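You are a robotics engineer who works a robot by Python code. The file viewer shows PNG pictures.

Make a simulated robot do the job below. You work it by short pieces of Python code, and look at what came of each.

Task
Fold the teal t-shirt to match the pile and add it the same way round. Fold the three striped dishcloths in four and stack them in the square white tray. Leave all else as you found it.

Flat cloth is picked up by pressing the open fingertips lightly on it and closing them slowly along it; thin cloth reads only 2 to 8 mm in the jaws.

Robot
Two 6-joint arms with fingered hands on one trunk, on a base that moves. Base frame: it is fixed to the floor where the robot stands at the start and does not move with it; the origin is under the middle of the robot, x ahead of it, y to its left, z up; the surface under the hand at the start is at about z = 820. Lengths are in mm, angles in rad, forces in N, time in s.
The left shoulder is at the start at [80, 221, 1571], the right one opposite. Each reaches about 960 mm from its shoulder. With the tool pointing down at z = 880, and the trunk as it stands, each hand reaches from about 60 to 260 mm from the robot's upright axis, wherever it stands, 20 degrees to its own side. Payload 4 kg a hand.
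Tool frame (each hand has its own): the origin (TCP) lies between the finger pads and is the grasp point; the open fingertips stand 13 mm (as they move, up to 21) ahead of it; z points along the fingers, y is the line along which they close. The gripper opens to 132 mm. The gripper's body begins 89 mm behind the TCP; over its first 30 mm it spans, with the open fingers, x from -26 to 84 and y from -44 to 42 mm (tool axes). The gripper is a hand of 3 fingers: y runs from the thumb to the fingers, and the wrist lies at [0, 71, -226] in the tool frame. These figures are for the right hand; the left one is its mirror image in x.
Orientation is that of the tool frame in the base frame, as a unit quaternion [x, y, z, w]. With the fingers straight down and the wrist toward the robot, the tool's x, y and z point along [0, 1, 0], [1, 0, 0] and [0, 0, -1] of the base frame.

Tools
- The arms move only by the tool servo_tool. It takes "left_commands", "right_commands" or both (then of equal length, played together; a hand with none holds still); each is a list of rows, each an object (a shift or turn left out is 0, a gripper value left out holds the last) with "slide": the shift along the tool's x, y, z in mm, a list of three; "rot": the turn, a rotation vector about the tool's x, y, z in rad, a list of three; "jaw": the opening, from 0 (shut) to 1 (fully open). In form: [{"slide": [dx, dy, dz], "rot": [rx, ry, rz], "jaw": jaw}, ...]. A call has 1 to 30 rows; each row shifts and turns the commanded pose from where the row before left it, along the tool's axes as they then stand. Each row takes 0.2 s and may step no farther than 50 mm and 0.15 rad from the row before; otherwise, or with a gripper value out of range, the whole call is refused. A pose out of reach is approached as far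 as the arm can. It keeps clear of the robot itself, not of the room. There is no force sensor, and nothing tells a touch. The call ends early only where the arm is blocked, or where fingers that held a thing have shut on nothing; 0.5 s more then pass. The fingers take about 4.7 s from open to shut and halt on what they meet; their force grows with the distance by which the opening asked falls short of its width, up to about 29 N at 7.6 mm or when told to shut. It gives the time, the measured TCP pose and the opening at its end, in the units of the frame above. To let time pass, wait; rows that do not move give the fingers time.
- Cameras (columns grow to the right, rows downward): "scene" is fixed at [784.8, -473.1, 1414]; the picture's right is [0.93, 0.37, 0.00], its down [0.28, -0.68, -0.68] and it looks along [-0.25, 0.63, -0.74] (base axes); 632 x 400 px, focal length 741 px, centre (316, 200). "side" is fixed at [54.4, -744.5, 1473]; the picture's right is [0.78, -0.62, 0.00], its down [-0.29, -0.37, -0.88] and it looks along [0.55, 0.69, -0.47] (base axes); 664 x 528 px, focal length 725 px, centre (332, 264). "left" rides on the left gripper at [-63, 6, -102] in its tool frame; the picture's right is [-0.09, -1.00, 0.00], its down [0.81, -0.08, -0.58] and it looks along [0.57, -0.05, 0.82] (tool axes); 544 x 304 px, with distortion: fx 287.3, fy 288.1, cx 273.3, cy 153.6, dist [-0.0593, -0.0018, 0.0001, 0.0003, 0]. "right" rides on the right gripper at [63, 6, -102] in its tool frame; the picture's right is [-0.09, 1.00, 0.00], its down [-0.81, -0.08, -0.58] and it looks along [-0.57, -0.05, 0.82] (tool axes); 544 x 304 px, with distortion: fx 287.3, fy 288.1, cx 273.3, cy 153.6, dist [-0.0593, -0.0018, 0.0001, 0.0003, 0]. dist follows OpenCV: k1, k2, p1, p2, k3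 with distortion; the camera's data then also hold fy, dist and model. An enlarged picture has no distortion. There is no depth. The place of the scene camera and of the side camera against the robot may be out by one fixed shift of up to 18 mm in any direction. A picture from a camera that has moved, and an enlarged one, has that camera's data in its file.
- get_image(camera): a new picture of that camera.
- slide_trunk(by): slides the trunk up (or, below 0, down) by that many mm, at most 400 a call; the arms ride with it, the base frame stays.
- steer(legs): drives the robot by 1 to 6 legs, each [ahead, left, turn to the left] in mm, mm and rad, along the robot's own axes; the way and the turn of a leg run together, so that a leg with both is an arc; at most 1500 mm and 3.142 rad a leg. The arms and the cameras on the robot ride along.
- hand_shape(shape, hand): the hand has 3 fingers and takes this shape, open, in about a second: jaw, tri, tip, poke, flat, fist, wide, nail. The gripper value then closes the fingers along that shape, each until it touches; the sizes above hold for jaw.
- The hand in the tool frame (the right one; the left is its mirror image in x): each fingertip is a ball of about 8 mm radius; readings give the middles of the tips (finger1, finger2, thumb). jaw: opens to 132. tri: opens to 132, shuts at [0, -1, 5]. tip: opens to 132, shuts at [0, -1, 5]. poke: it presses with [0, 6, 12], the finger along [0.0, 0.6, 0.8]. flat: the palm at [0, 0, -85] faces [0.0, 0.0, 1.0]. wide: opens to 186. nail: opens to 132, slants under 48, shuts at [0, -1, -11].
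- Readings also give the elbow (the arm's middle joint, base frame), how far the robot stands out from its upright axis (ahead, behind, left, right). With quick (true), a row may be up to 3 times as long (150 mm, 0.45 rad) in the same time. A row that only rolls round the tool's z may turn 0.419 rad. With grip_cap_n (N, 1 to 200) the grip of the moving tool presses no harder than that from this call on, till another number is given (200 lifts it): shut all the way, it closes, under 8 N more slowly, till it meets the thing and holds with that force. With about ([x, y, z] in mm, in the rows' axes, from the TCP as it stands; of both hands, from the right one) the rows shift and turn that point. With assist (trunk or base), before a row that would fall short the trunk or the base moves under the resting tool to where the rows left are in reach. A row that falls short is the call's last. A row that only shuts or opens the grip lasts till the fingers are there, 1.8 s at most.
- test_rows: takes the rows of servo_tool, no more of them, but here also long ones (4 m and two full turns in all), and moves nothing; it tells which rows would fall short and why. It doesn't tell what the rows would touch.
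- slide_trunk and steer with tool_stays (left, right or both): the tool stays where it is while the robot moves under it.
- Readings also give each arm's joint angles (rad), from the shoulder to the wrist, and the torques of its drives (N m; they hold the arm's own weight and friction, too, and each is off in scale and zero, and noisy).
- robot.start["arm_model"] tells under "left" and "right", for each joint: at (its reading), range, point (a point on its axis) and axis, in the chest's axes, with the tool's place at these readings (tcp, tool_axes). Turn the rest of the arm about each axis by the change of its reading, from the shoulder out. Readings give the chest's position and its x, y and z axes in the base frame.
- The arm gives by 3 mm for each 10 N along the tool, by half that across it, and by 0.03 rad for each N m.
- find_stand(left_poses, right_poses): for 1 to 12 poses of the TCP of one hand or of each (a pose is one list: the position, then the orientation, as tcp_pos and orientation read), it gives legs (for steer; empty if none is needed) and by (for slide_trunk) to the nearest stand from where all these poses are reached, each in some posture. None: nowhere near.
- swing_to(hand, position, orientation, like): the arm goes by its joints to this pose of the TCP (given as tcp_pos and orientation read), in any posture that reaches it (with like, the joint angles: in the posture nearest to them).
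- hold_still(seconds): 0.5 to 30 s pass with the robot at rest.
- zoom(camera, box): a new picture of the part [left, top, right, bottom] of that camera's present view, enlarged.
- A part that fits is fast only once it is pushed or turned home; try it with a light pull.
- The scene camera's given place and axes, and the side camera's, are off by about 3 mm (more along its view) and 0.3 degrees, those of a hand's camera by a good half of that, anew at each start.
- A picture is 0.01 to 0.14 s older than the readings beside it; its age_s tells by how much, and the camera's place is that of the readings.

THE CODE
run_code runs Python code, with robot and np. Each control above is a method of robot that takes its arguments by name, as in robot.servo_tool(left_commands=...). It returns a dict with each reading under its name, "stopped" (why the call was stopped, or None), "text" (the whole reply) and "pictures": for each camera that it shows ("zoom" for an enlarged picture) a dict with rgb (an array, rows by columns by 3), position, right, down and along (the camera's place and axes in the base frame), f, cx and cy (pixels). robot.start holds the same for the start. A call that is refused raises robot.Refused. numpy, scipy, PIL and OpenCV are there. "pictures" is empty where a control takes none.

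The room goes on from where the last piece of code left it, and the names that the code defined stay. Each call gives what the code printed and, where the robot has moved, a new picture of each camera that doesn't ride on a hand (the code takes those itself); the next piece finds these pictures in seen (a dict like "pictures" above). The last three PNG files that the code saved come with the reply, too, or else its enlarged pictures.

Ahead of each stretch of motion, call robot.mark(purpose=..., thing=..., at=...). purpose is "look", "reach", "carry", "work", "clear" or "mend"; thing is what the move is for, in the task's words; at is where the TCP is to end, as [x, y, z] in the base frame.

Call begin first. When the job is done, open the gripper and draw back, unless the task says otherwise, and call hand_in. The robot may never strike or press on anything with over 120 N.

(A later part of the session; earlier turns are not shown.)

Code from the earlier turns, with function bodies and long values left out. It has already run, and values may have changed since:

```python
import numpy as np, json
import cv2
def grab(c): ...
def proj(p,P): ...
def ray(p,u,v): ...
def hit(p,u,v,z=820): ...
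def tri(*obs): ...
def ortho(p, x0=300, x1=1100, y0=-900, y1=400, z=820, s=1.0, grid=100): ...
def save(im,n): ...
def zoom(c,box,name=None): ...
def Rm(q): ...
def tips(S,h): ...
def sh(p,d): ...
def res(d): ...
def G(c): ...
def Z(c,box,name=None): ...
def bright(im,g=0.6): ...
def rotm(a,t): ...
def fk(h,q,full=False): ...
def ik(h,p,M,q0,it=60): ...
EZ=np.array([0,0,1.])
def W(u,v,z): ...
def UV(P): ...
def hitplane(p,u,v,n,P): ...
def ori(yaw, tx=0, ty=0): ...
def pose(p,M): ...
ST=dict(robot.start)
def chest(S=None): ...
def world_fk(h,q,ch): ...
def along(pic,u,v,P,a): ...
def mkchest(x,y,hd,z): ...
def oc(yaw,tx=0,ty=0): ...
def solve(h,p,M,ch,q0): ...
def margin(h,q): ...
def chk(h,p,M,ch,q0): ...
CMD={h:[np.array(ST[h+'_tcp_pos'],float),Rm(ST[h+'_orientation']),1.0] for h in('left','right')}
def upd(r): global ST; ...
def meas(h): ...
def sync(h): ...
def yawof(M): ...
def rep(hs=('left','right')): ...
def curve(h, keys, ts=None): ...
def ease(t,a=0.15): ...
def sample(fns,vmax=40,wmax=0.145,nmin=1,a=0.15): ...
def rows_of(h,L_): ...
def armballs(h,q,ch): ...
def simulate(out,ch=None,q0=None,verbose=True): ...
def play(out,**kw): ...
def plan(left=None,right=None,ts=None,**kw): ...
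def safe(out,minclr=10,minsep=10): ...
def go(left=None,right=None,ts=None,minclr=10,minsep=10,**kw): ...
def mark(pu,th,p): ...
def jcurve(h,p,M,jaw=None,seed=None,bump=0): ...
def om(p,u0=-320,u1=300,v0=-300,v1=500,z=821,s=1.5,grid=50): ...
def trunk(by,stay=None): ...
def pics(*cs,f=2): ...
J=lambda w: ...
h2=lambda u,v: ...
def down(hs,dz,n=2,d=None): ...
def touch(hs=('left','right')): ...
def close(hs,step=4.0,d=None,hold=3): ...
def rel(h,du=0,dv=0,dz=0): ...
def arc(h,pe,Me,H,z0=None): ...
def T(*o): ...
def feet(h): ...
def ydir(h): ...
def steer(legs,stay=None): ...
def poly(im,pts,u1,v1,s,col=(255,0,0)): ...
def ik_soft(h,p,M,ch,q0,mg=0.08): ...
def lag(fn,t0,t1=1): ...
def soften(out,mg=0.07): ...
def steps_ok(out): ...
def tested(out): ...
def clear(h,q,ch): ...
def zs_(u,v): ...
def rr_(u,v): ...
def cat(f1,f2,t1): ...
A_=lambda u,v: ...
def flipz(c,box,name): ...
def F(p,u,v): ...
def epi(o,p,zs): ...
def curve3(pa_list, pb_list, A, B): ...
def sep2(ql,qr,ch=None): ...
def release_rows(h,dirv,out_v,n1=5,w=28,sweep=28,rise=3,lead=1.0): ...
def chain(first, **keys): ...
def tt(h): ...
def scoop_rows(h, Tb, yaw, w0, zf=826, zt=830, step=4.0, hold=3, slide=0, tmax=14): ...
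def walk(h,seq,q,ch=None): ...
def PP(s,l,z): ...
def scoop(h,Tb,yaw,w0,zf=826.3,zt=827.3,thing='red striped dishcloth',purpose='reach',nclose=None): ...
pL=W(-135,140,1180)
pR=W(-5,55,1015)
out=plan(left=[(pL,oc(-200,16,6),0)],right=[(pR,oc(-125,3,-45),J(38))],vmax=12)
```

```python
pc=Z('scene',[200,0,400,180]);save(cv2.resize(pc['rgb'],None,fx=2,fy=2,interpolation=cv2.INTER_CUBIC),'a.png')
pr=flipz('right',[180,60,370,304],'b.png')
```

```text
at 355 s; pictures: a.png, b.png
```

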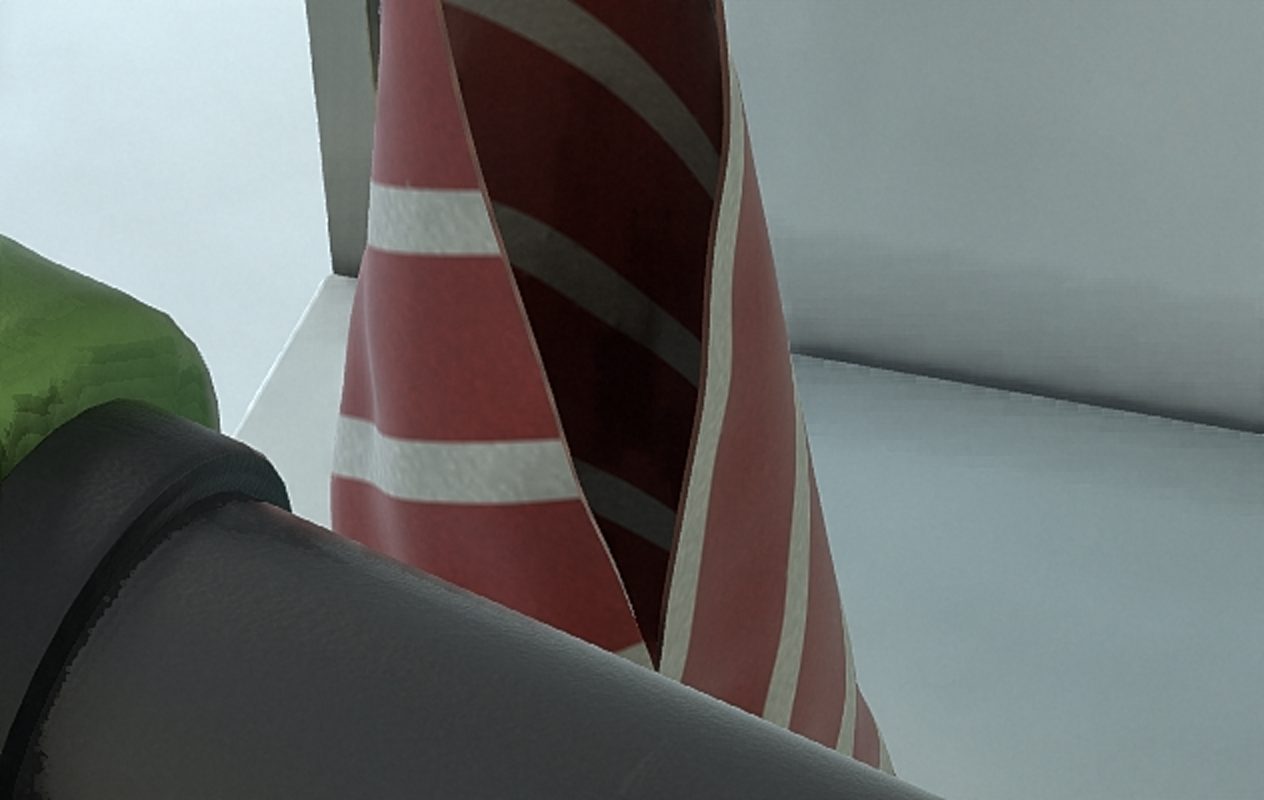

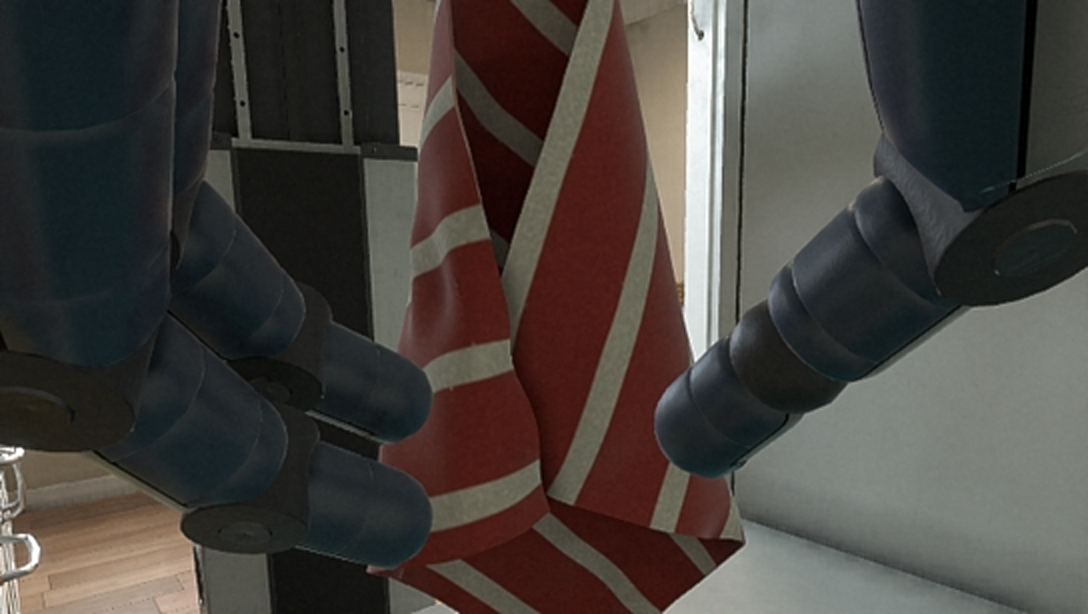

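```python
for n,a_,b_ in[('s4a',(480,190),(453,75)),('s4b',(498,255),(457,103)),('s5a',(560,438),(482,205)),('s5b',(580,498),(490,240)),('s6a',(640,642),(508,340))]:
    print(n,T((pc,*h2(*a_)),F(pr,*b_)))
A=lambda u,v:F(pr,u,v);B=lambda u,v:(pc,*h2(u,v))
print('s5 upper',curve3([(482,205),(460,212),(440,225),(425,240)],[(560,438),(480,441),(400,438),(370,425),(342,416)],A,B))
print('s4 lower',curve3([(457,103),(440,120),(425,140)],[(498,255),(430,254),(367,245)],A,B))
print('white edge',curve3([(590,0),(560,100),(530,190),(505,262)],[(716,0),(722,100),(712,230),(700,400),(680,520),(660,660)],A,B))
```

```text
s4a (array([-131.1,  125.6, 1110.7]), [8.5, 8.5])
s4b (array([-127.7,  124.3, 1100.3]), [7.9, 7.9])
s5a (array([-118.1,  125.7, 1064.8]), [6.7, 6.7])
s5b (array([-114.6,  125.9, 1052.7]), [6.3, 6.3])
s6a (array([-105.1,  126.7, 1019.8]), [7.4, 7.4])
s5 upper [([-137.0, 132.0, 1062.0], 0.0), ([-155.0, 134.0, 1061.0], 1.0), ([-157.0, 130.0, 1059.0], 10.4), ([-159.0, 128.0, 1056.0], 18.6)]
s4 lower [([-147.0, 130.0, 1100.0], 2.8), ([-149.0, 128.0, 1097.0], 11.6), ([-152.0, 127.0, 1093.0], 20.4)]
white edge [([-92.0, 145.0, 1123.0], 0.0), ([-90.0, 131.0, 1091.0], 0.0), ([-91.0, 119.0, 1064.0], 0.2), ([-92.0, 110.0, 1042.0], 0.4)]
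at 355 s; pictures: none, as the robot has not moved
```

```python
pL=W(-125,145,1148);Mg=oc(-125,4,-52);pin=W(-122,131,1050);pre=pin-75*Mg[:,2]+6*Mg[:,1]
mark('reach','red striped dishcloth',pre)
out=plan(left=[(pL,oc(-203,16,6),0)],right=[(pre,Mg,J(24))],vmax=14)
if safe(out): play(out)
upd(robot.hold_still(seconds=0.8))
rep()
pc=Z('scene',[200,0,400,180]);save(cv2.resize(pc['rgb'],None,fx=2,fy=2,interpolation=cv2.INTER_CUBIC),'a.png')
pr=flipz('right',[150,0,400,304],'b.png')
pl=G('left');save(cv2.resize(pl['rgb'],None,fx=2,fy=2,interpolation=cv2.INTER_CUBIC),'c.png')
```

```text
rows 10 [ikerr,jmargin,clear,dq] {'left': [0, 0.2, (61, 'elbow/left'), 0.01], 'right': [0, 0.09, (167, 'wrist/back'), 0.09]} sep 45 {'left': [-0.67, 0.05, 0.0, 2.28, -0.24, -1.37, -2.81], 'right': [0.05, 0.48, 0.0, 1.29, 1.17, -1.92, 2.7]}
left uvz [-124.8  145.7 1148.4] err [0.1 0.7 0.4] ang 0.005 w 5.0 tipz [1142.9 1145.9 1149.7] q [-0.67, 0.042, 0.0, 2.29, -0.251, -1.375, -2.8] clr (66, 'elbow/left')
right uvz [ -77.9   89.5 1096.3] err [1.  0.  0.7] ang 0.008 w 24.1 tipz [1082.8 1101.2 1094.7] q [0.045, 0.473, 0.0, 1.321, 1.173, -1.916, 2.704] clr (174, 'wrist/camera')
t 358.2 chest [123.2, -30.7, 1510.4]
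at 359 s; pictures: scene, side, a.png, b.png, c.png
```

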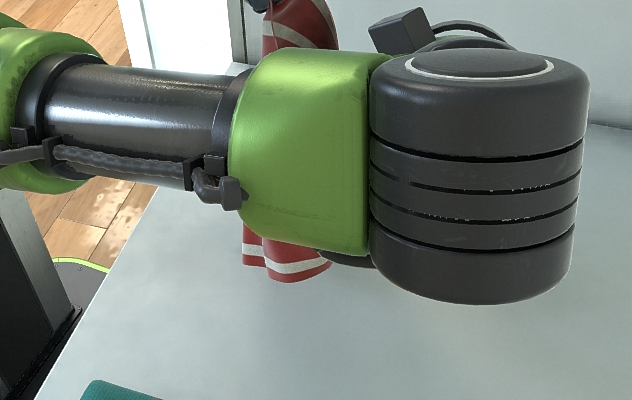

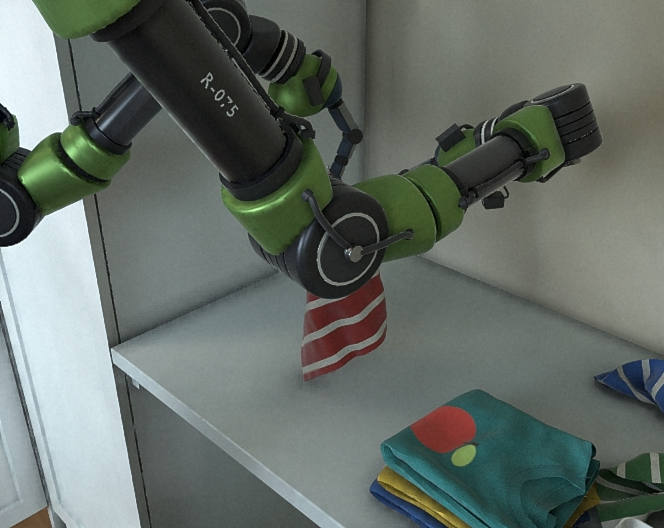

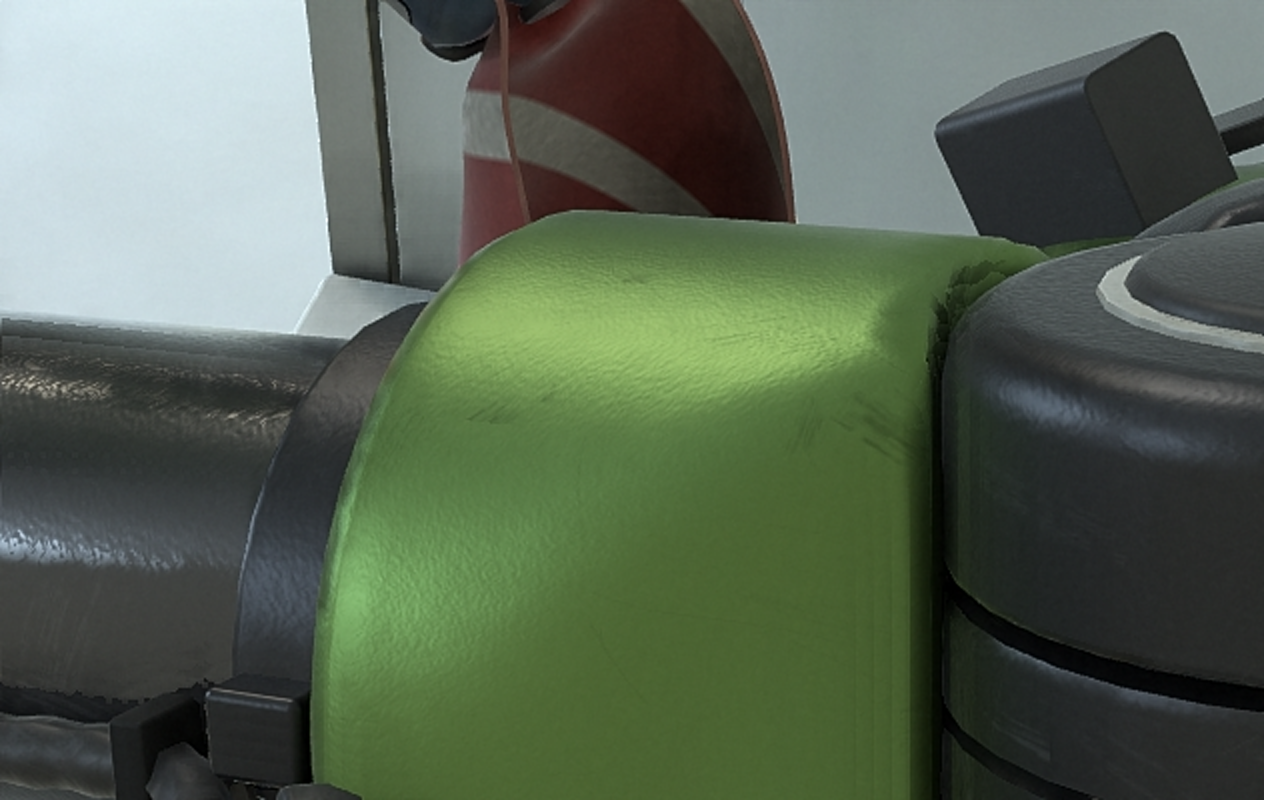

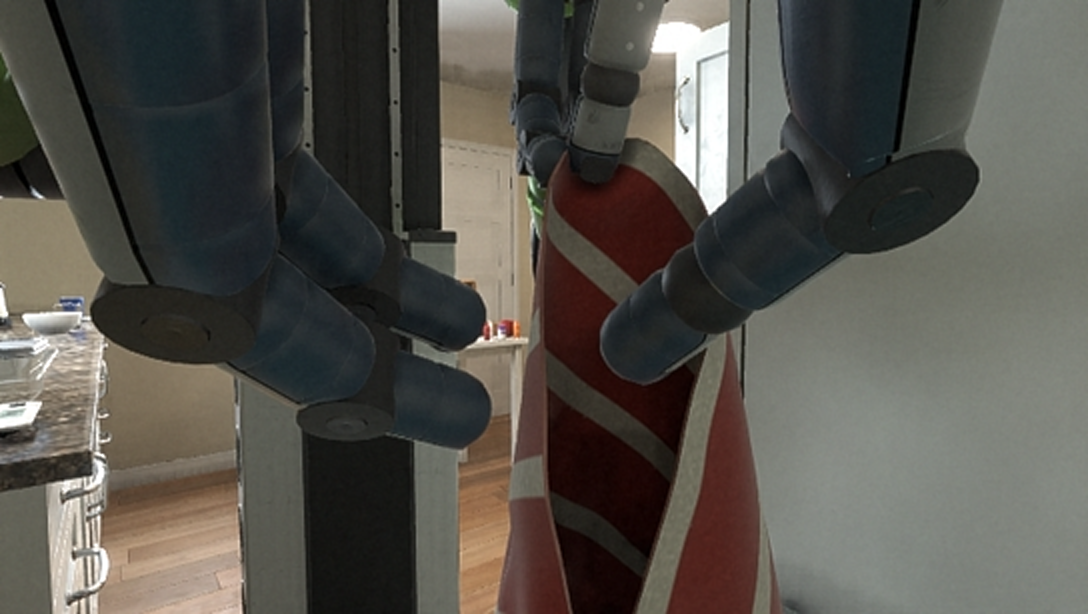

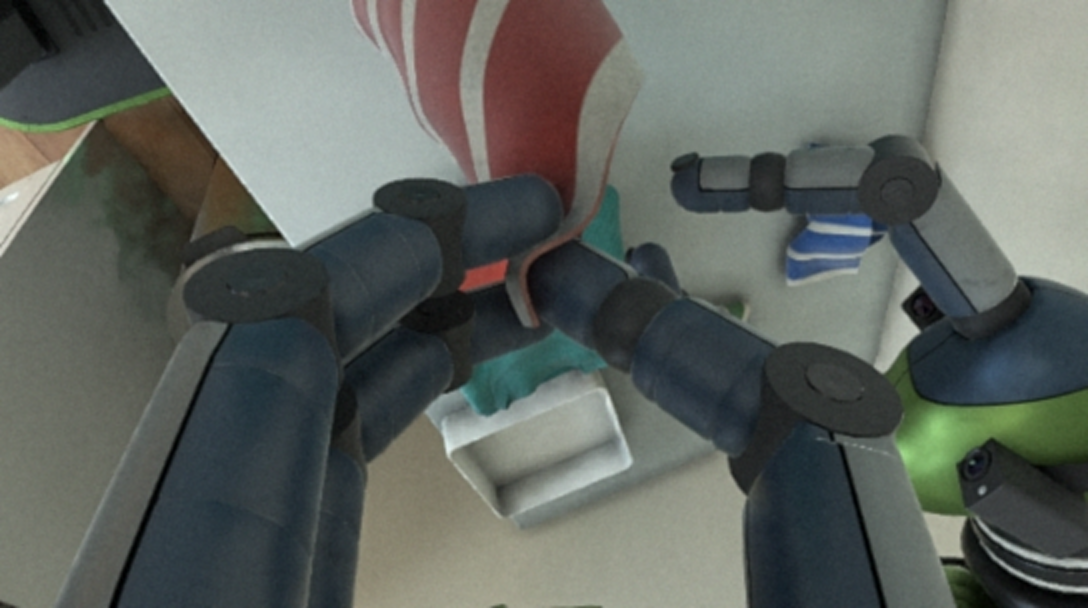

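```python
print(T((pc,*h2(503,93)),F(pr,552,195)),T((pc,*h2(511,160)),F(pr,549,226)))
p0,M0=meas('right')
for (u,v) in[(550,210),(546,355),(545,477),(568,610)]:
    o,d=ray(*F(pr,u,v));print((u,v),[(UV(o+d*s).round().tolist(),(M0.T@(o+d*s-p0)).round().tolist()) for s in(160,175,190)])
```

```text
(array([-121.8,  128.1, 1134.8]), [1.3, 1.3]) (array([-120.1,  125.5, 1124.8]), [1.2, 1.2])
(550, 210) [([-108.0, 115.0, 1127.0], [-48.0, -6.0, 11.0]), ([-119.0, 124.0, 1129.0], [-59.0, -7.0, 22.0]), ([-131.0, 133.0, 1130.0], [-69.0, -8.0, 33.0])]
(546, 355) [([-108.0, 113.0, 1087.0], [-16.0, -2.0, 36.0]), ([-119.0, 122.0, 1084.0], [-23.0, -2.0, 49.0]), ([-131.0, 132.0, 1082.0], [-31.0, -3.0, 62.0])]
(545, 477) [([-102.0, 108.0, 1055.0], [14.0, 1.0, 49.0]), ([-112.0, 116.0, 1049.0], [9.0, 1.0, 64.0]), ([-124.0, 125.0, 1044.0], [5.0, 1.0, 78.0])]
(568, 610) [([-87.0, 104.0, 1026.0], [46.0, -1.0, 56.0]), ([-97.0, 112.0, 1018.0], [44.0, -2.0, 71.0]), ([-106.0, 120.0, 1010.0], [42.0, -3.0, 86.0])]
at 359 s; pictures: none, as the robot has not moved
```

```python
M=CMD['right'][1];tgt=CMD['right'][0]+M@np.array([0,1,72])
mark('reach','red striped dishcloth',tgt)
go(right=[(tgt,M,J(22))],vmax=15,minsep=0)
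rep(['right'])
pr=flipz('right',[150,0,400,304],'b.png')
pl=G('left');save(cv2.resize(pl['rgb'],None,fx=2,fy=2,interpolation=cv2.INTER_CUBIC),'c.png')
```

```text
rows 6 [ikerr,jmargin,clear,dq] {'right': [0, 0.1, (181, 'wrist/camera'), 0.03]} sep 46 {'right': [-0.01, 0.33, 0.0, 1.4, 1.16, -1.85, 2.67]}
right uvz [-123.2  123.8 1051.6] err [0.9 0.1 0.2] ang 0.008 w 22.8 tipz [1038.  1056.8 1050.6] q [-0.007, 0.319, 0.0, 1.424, 1.154, -1.848, 2.677] clr (216, 'fore/top')
t 360.9 chest [122.9, -30.5, 1510.4]
at 361 s; pictures: scene, side, b.png, c.png
```

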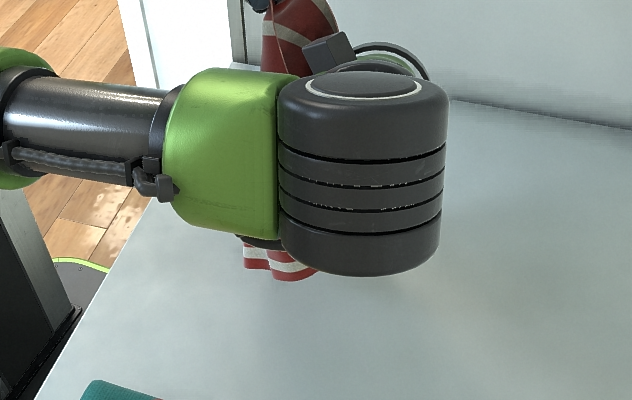

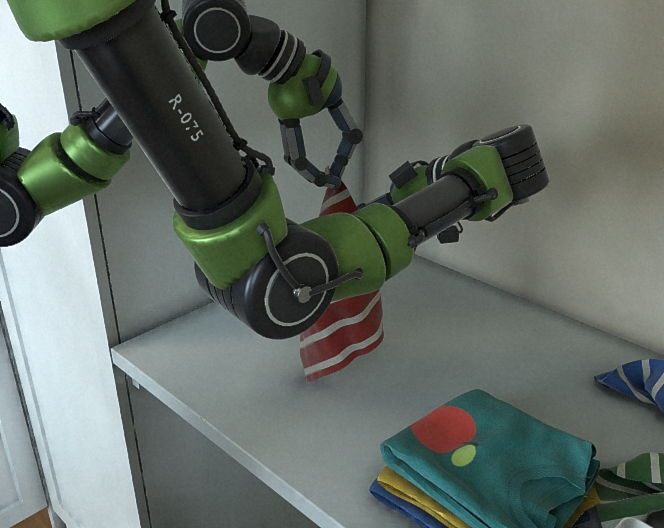

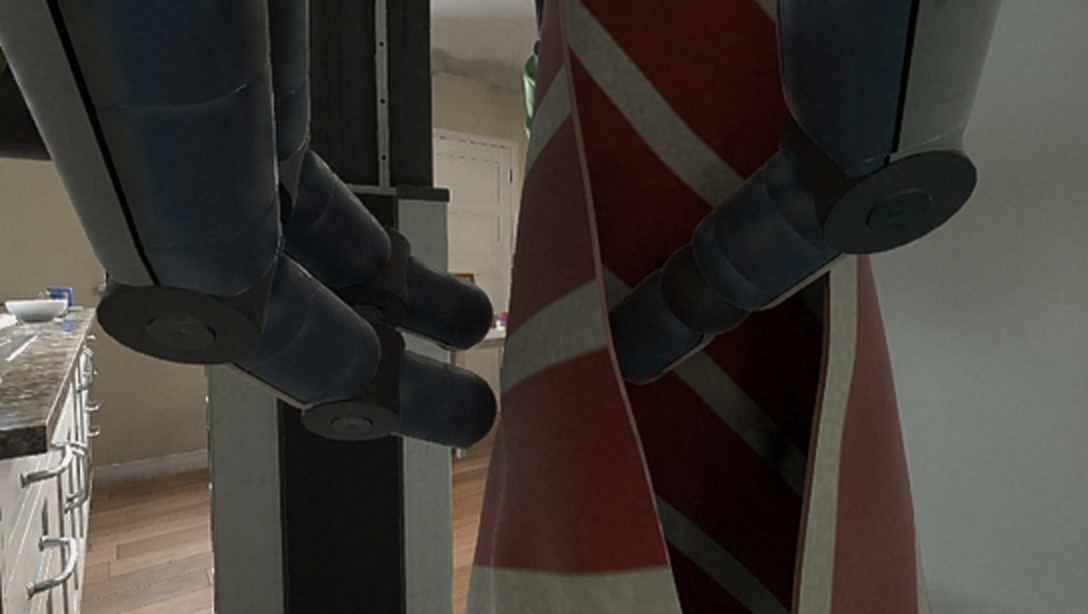

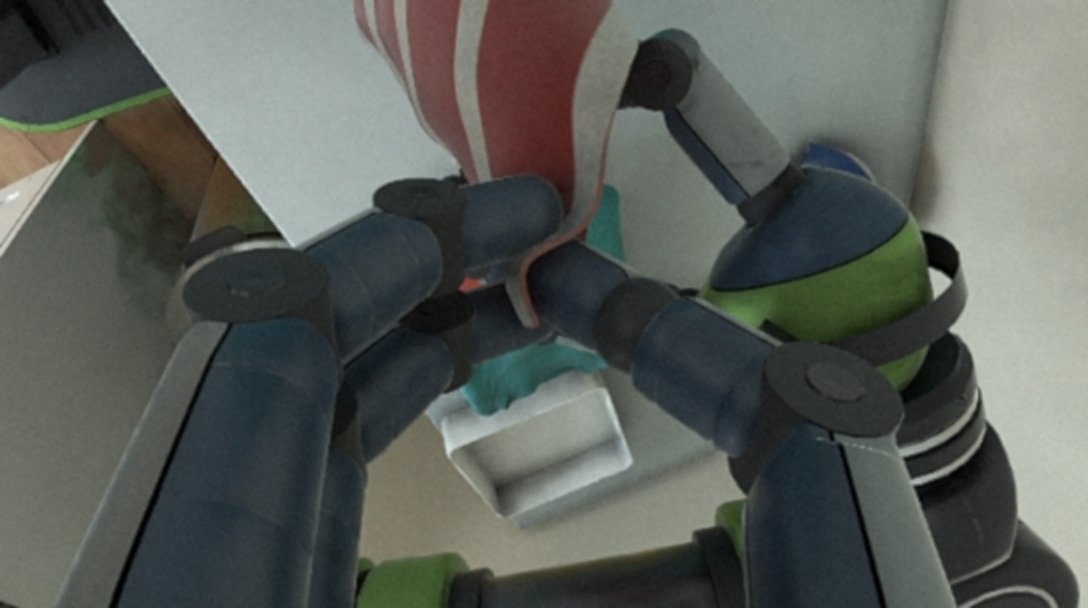

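```python
p,M,_=CMD['right'];p=p-M[:,1]*2
play({'right':[(p,M,J(w)) for w in(17,12,0,0,0)]},grip_cap_n=1.5)
rep(['right']);print(tt('right'))
pr=flipz('right',[150,0,400,304],'b.png')
```

```text
right uvz [-122.8  125.2 1051.9] err [ 0.3 -0.2  0.4] ang 0.008 w 16.1 tipz [1038.4 1057.2 1050.4] q [-0.01, 0.321, 0.0, 1.422, 1.154, -1.847, 2.679] clr (216, 'fore/top')
t 364.1 chest [122.9, -30.5, 1510.4]
[[12.1, 14.7, 4.9], [-12.0, 14.5, 5.0], [0.2, -16.5, 4.0]]
at 364 s; pictures: scene, side, b.png
```

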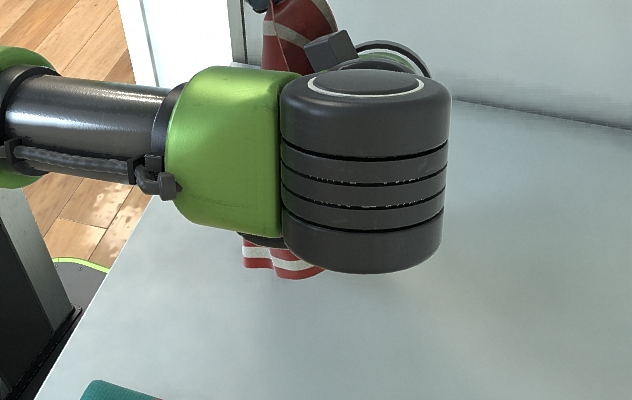

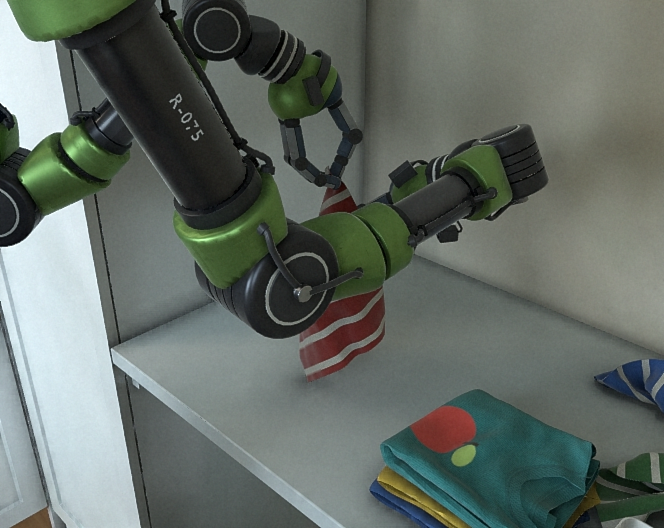

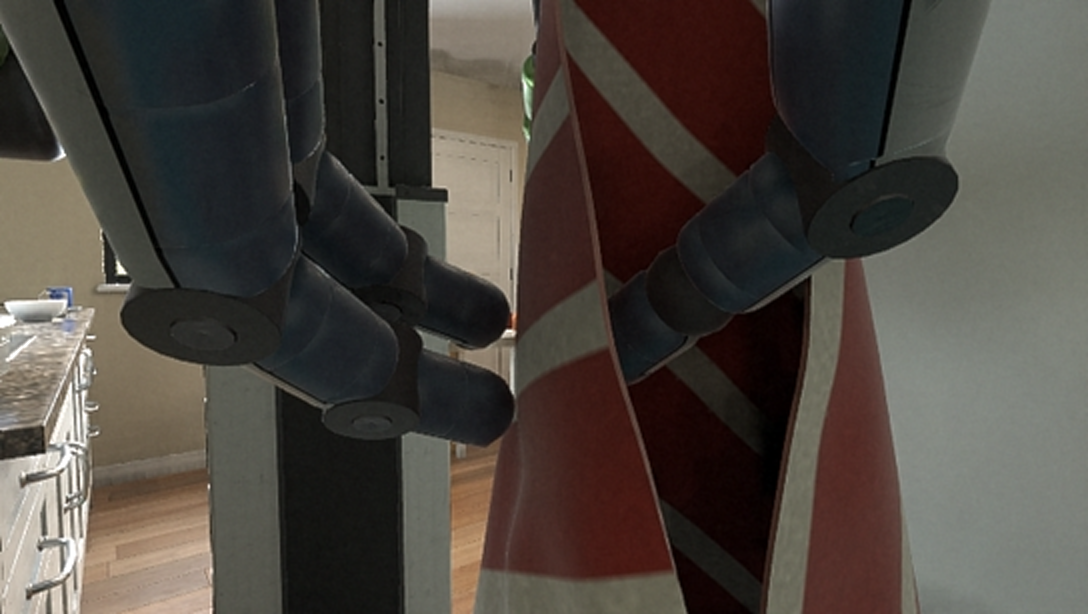

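```python
upd(robot.hold_still(seconds=2.0))
rep(['right']);print(tt('right'))
```

```text
right uvz [-122.8  125.1 1051.8] err [ 0.3 -0.3  0.3] ang 0.008 w 9.8 tipz [1038.9 1057.3 1049.6] q [-0.01, 0.321, 0.0, 1.422, 1.154, -1.847, 2.679] clr (216, 'fore/top')
t 366.3 chest [122.9, -30.5, 1510.4]
[[12.1, 11.3, 4.3], [-11.7, 10.6, 4.6], [0.8, -13.8, 4.1]]
at 366 s; pictures: scene, side
```

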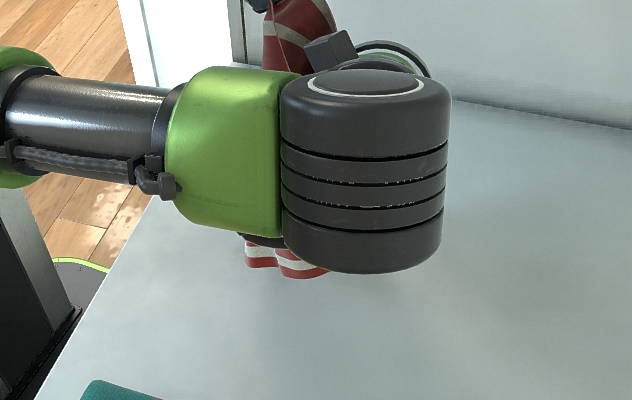

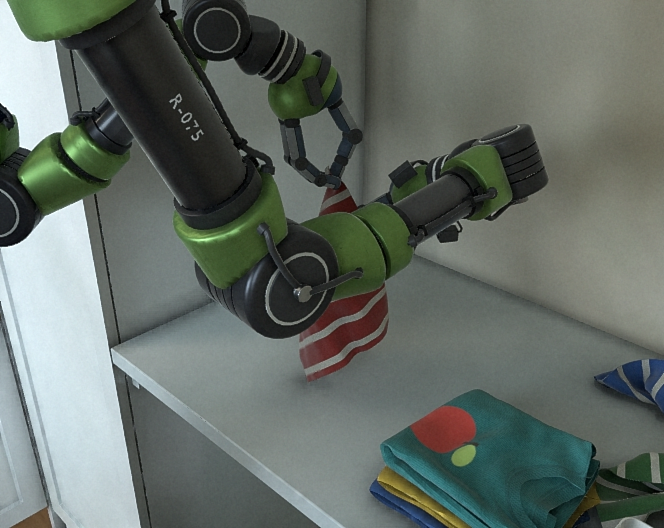

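```python
last=None
for i in range(6):
    upd(robot.hold_still(seconds=1.5));t=tt('right');print(ST['right_width'],t)
    g=t[0][1]+t[1][1]-2*t[2][1]
    if last is not None and abs(g-last)<2.0: break
    last=g
pr=flipz('right',[150,0,400,304],'b.png')
```

```text
8.2 [[12.0, 10.7, 5.9], [-12.4, 10.5, 4.8], [0.0, -14.4, 3.6]]
8.2 [[12.0, 10.7, 5.9], [-12.4, 10.5, 4.8], [0.0, -14.4, 3.6]]
at 369 s; pictures: scene, side, b.png
```

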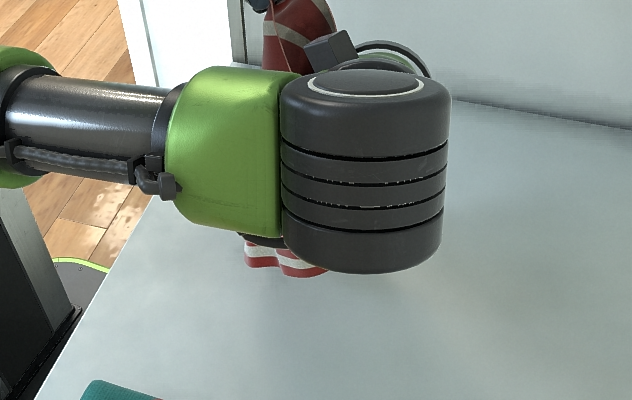

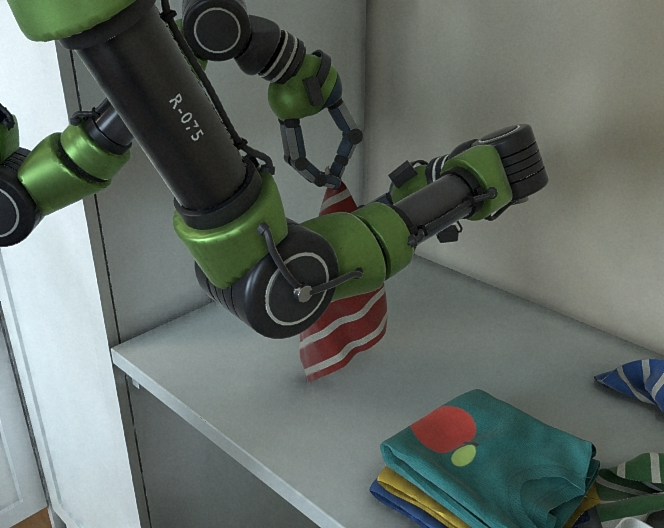

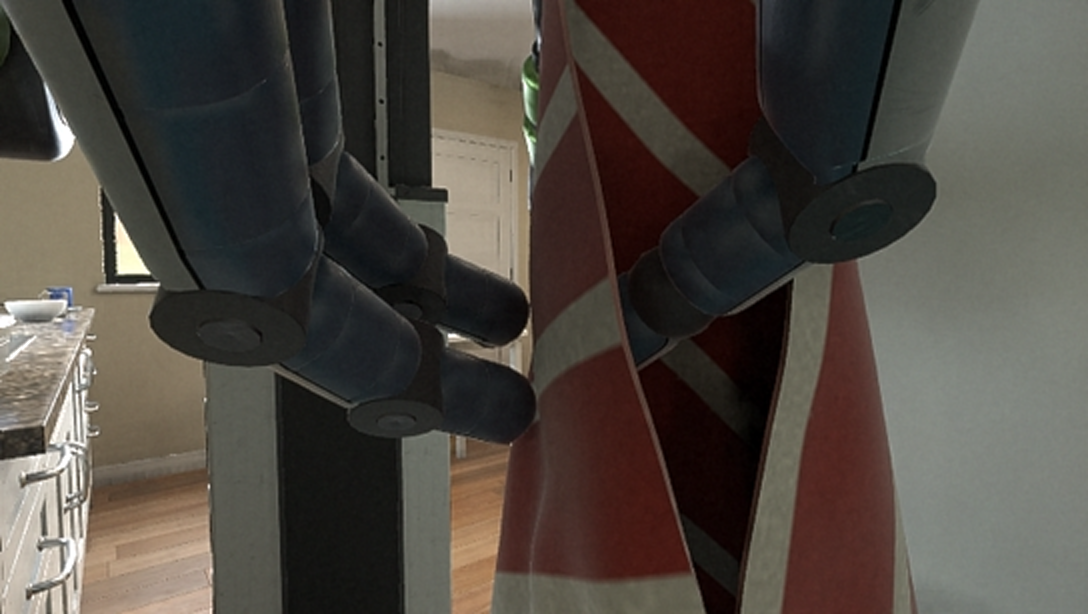

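```python
p,M,_=CMD['right']
play({'right':[(p,M,0)]*5},grip_cap_n=4)
print(ST['right_width'],tt('right'))
upd(robot.hold_still(seconds=1.0));print(ST['right_width'],tt('right'))
pr=flipz('right',[150,0,400,304],'b.png')
```

```text
2.9 [[11.6, 7.3, 3.9], [-11.8, 6.9, 4.2], [0.5, -7.9, 2.9]]
1.0 [[11.9, 6.5, 3.7], [-11.7, 5.2, 5.1], [0.5, -7.9, 2.9]]
at 372 s; pictures: scene, side, b.png
```

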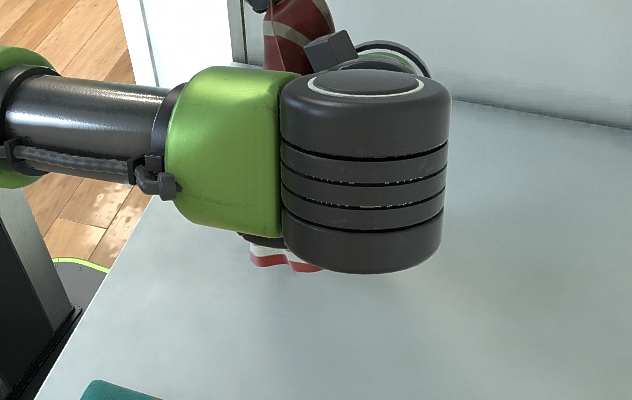

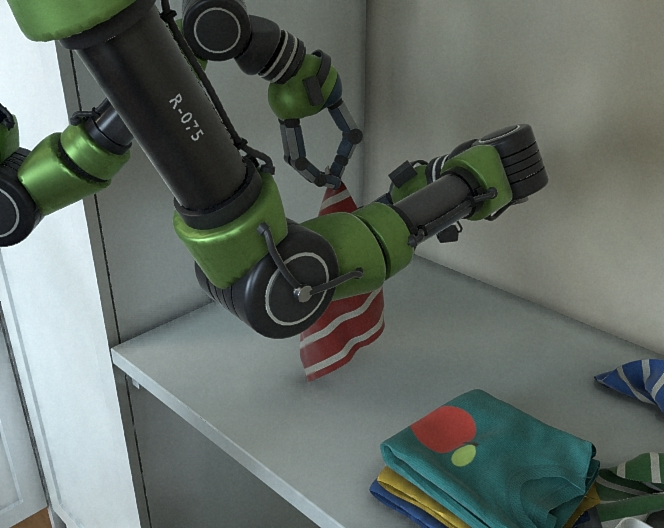

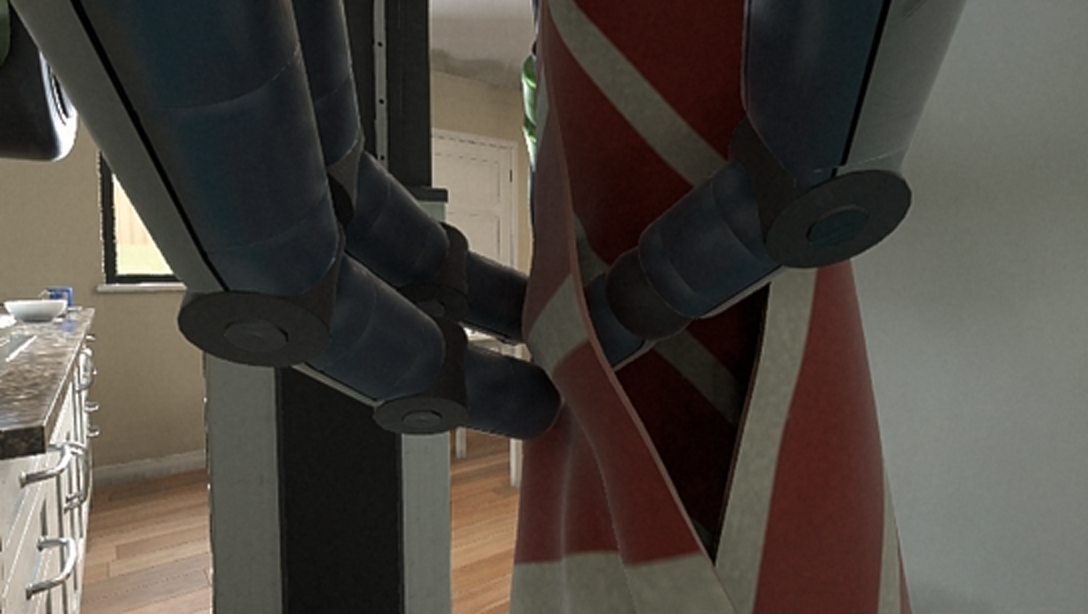

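```python
pL=rel('left',0,6,28);pR=rel('right',8,-14,-30)
mark('work','red striped dishcloth',pR)
out=plan(left=[(pL,None,0)],right=[(pR,None,0)],vmax=8)
if safe(out,minsep=0): play(out)
rep();print(tt('right'),tt('left'))
print(np.linalg.norm(meas('left')[0]-meas('right')[0]))
pr=flipz('right',[150,0,400,304],'b.png')
pl=G('left');save(cv2.resize(pl['rgb'],None,fx=2,fy=2,interpolation=cv2.INTER_CUBIC),'c.png')
```

```text
rows 6 [ikerr,jmargin,clear,dq] {'left': [0, 0.16, (58, 'elbow/left'), 0.02], 'right': [0, 0.16, (189, 'cam/top'), 0.04]} sep 52 {'left': [-0.65, 0.09, 0.0, 2.32, -0.23, -1.46, -2.84], 'right': [0.02, 0.36, 0.0, 1.26, 1.13, -1.83, 2.56]}
left uvz [-124.4  151.8 1176.1] err [0.5 0.9 0.1] ang 0.005 w 4.6 tipz [1170.6 1173.6 1177.4] q [-0.656, 0.087, 0.0, 2.339, -0.236, -1.464, -2.833] clr (59, 'elbow/left')
right uvz [-114.3  111.  1022.3] err [ 0.7 -0.4  0.8] ang 0.004 w 1.1 tipz [1010.2 1029.4 1020.7] q [0.016, 0.351, 0.0, 1.292, 1.133, -1.829, 2.574] clr (193, 'cam/top')
t 373.8 chest [123.1, -30.7, 1510.4]
[[11.2, 6.1, 4.7], [-12.0, 4.6, 3.3], [0.5, -7.9, 2.9]] [[-12.4, 5.6, 2.8], [12.3, 3.5, 2.9], [0.3, -1.6, -0.9]]
159.44883191795412
at 374 s; pictures: scene, side, b.png, c.png
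```

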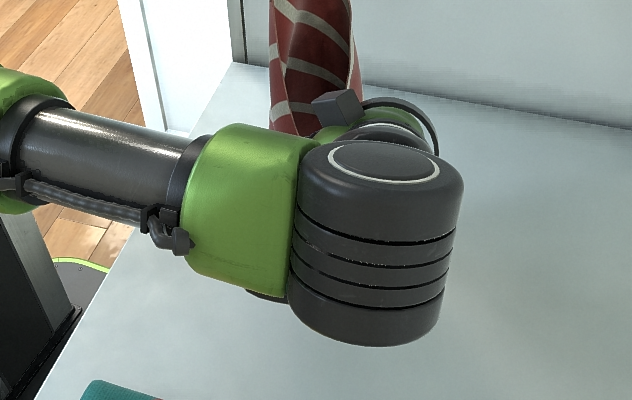

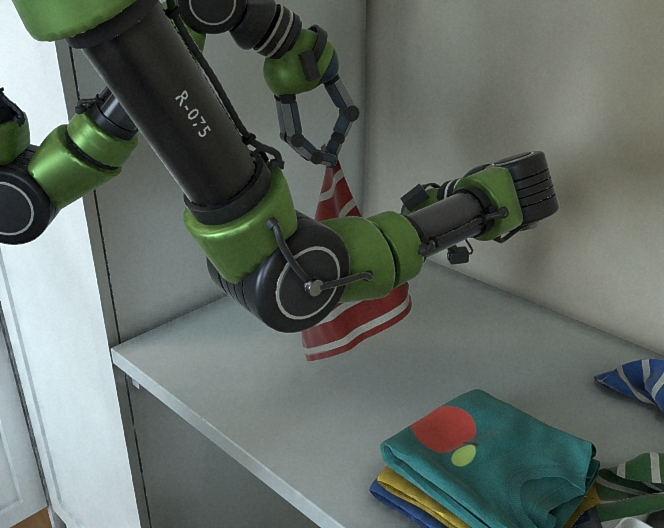

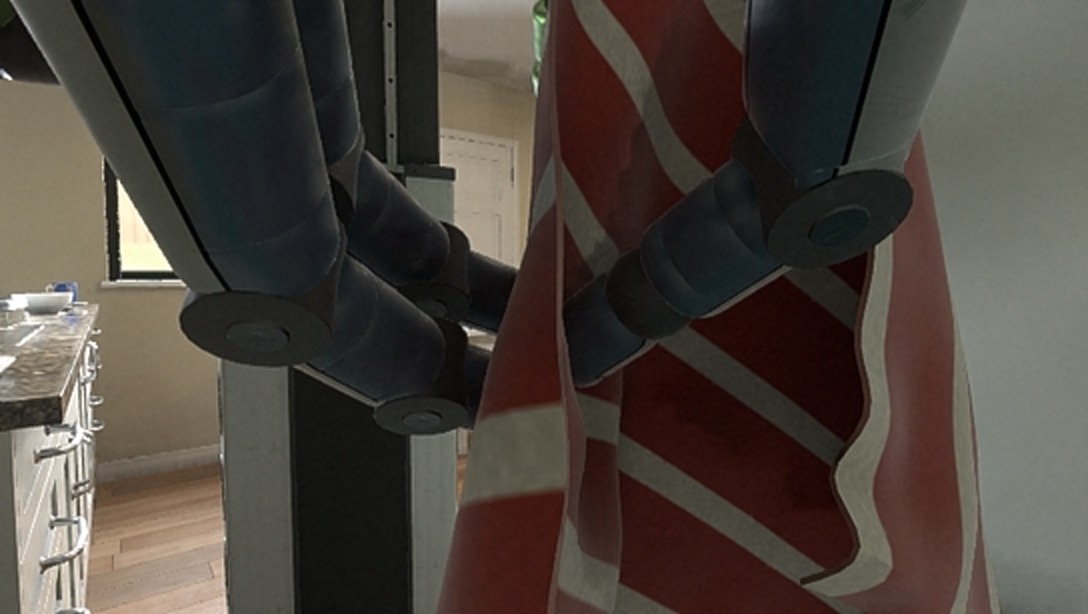

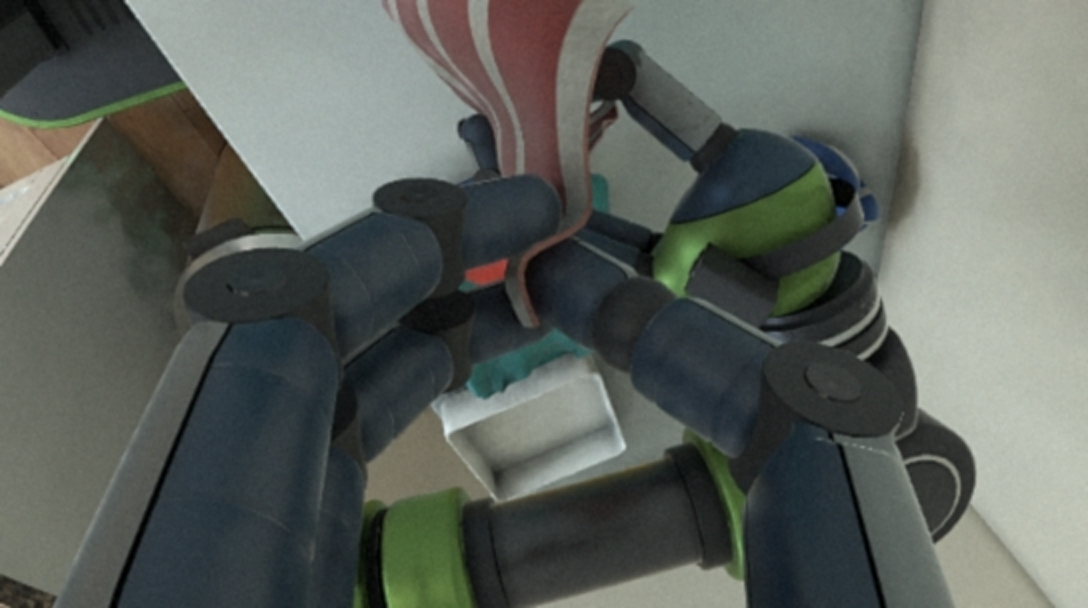

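```python
M=CMD['right'][1];p0=CMD['right'][0]
pR=p0-M[:,2]*14-EZ*40
mark('work','red striped dishcloth',pR)
out={'right':[(p0,M,J(12))]*2+[(p0+(pR-p0)*s,M,J(12)) for s in(.15,.35,.55,.75,.9,1)]}
if safe(out,minsep=0): play(out,grip_cap_n=200)
rep();print(tt('right'))
print(np.linalg.norm(meas('left')[0]-meas('right')[0]))
pr=flipz('right',[150,0,400,304],'b.png');print(pr['f'])
```

```text
rows 8 [ikerr,jmargin,clear,dq] {'right': [0, 0.18, (158, 'cam/top'), 0.03]} sep 96 {'right': [0.03, 0.4, 0.0, 1.11, 1.11, -1.79, 2.46]}
left uvz [-124.6  151.8 1176.6] err [0.3 0.9 0.6] ang 0.005 w 4.6 tipz [1171.1 1174.1 1177.9] q [-0.656, 0.087, 0.0, 2.34, -0.236, -1.466, -2.833] clr (59, 'elbow/left')
right uvz [-106.   104.3  991. ] err [ 0.4 -0.3  0.9] ang 0.004 w 12.4 tipz [977.1 996.2 989.7] q [0.026, 0.389, 0.0, 1.143, 1.107, -1.791, 2.468] clr (161, 'cam/top')
t 376.7 chest [123.2, -30.7, 1510.4]
[[12.7, 14.3, 4.8], [-11.5, 13.1, 4.7], [0.2, -15.0, 3.6]]
192.49379210769362
282.4
at 377 s; pictures: scene, side, b.png
```

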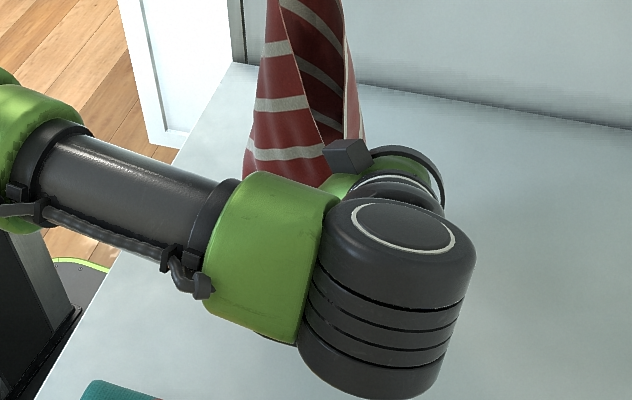

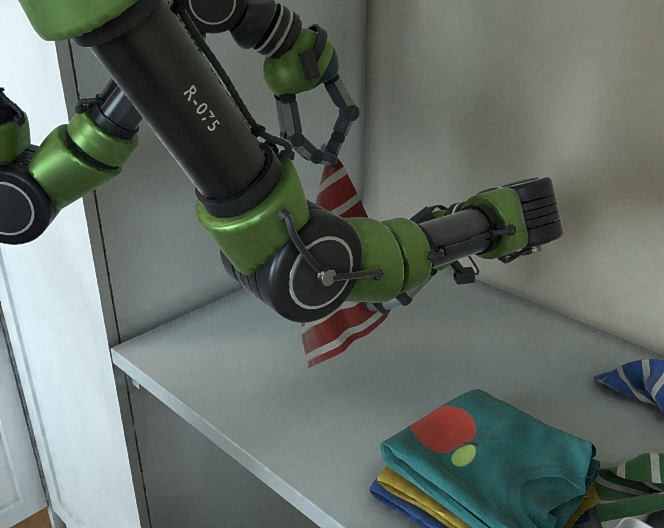

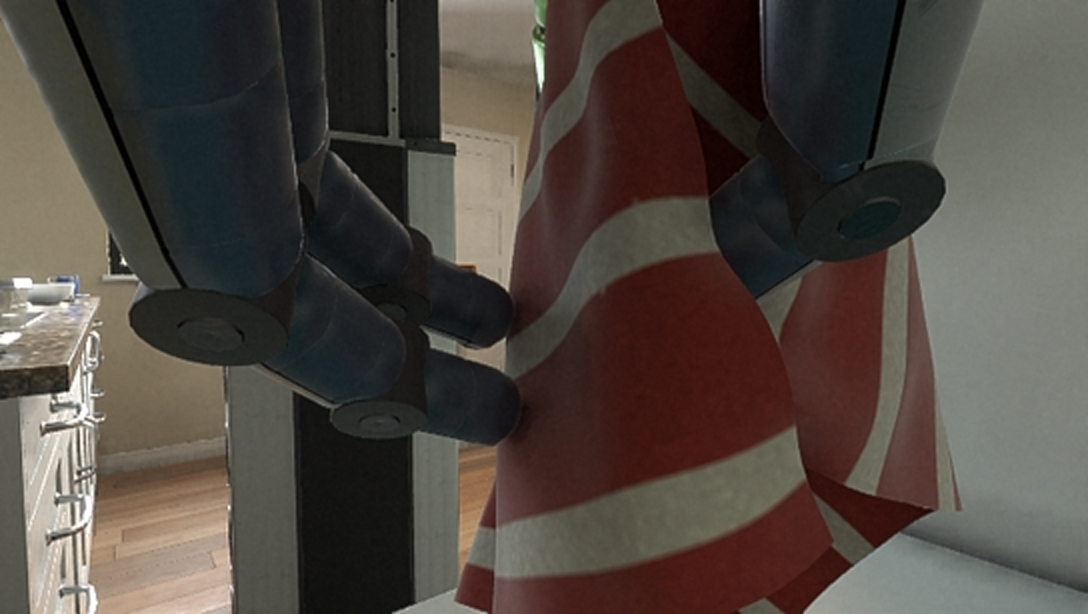

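```python
p0,M0=meas('right')
def tl(p,u,v,dep,h='right'):
    p0,M0=meas(h);o,d=ray(*F(p,u,v));P=o+d/(d@np.array(p['along']))*dep
    return UV(P).round().tolist(),(M0.T@(P-p0)).round().tolist()
for n,(u,v) in[('B',(833,540)),('s7',(800,455)),('s6',(712,225)),('s5',(658,10)),('tgt',(690,490)),('bottom',(740,610))]:
    print(n,[tl(pr,u,v,dep) for dep in(85,95,105)])
ps=Z('side',[330,270,430,350]);save(ps['rgb'],'a.png')
```

```text
B [([-50.0, 115.0, 964.0], [48.0, -39.0, -13.0]), ([-55.0, 125.0, 959.0], [46.0, -44.0, -2.0]), ([-59.0, 135.0, 955.0], [44.0, -50.0, 9.0])]
s7 [([-54.0, 112.0, 977.0], [37.0, -35.0, -20.0]), ([-59.0, 122.0, 974.0], [34.0, -40.0, -10.0]), ([-64.0, 131.0, 970.0], [31.0, -45.0, -0.0])]
s6 [([-63.0, 103.0, 1012.0], [7.0, -24.0, -40.0]), ([-69.0, 111.0, 1012.0], [1.0, -28.0, -32.0]), ([-76.0, 120.0, 1013.0], [-6.0, -32.0, -25.0])]
s5 [([-70.0, 97.0, 1044.0], [-20.0, -19.0, -58.0]), ([-76.0, 105.0, 1048.0], [-29.0, -22.0, -53.0]), ([-83.0, 113.0, 1053.0], [-39.0, -25.0, -48.0])]
tgt [([-64.0, 99.0, 972.0], [40.0, -18.0, -17.0]), ([-70.0, 107.0, 968.0], [37.0, -21.0, -7.0]), ([-76.0, 115.0, 964.0], [34.0, -24.0, 3.0])]
bottom [([-58.0, 104.0, 954.0], [55.0, -24.0, -6.0]), ([-64.0, 113.0, 948.0], [54.0, -28.0, 5.0]), ([-69.0, 121.0, 942.0], [53.0, -32.0, 16.0])]
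at 379 s; pictures: a.png
```

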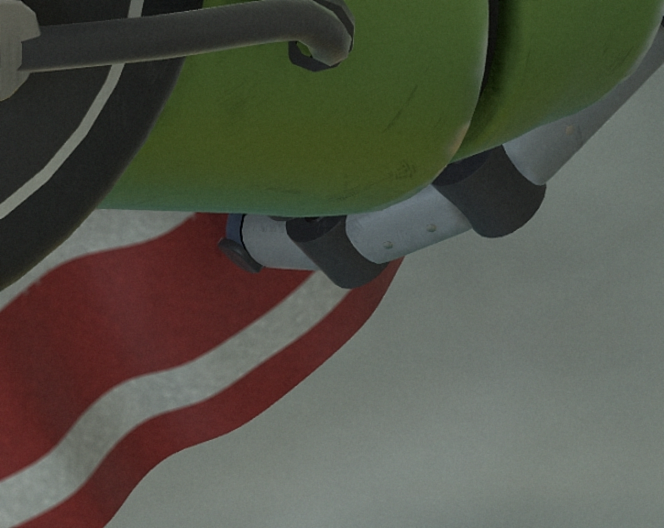

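```python
M=CMD['right'][1];p0=CMD['right'][0]
pR=p0+M@np.array([24,-8,-10])
mark('work','red striped dishcloth',pR)
go(right=[(pR,M,J(12))],vmax=9,minsep=0)
rep(['right'])
pr=flipz('right',[150,0,400,304],'b.png')
```

```text
rows 4 [ikerr,jmargin,clear,dq] {'right': [0, 0.23, (146, 'cam/top'), 0.07]} sep 127 {'right': [0.03, 0.5, 0.0, 0.92, 1.09, -1.75, 2.37]}
right uvz [-82.   98.5 978.3] err [ 0.7 -0.3  0.4] ang 0.004 w 12.4 tipz [964.4 983.5 977. ] q [0.03, 0.482, 0.0, 0.958, 1.091, -1.752, 2.382] clr (148, 'cam/top')
t 380.1 chest [123.4, -30.7, 1510.4]
at 380 s; pictures: scene, side, b.png
```

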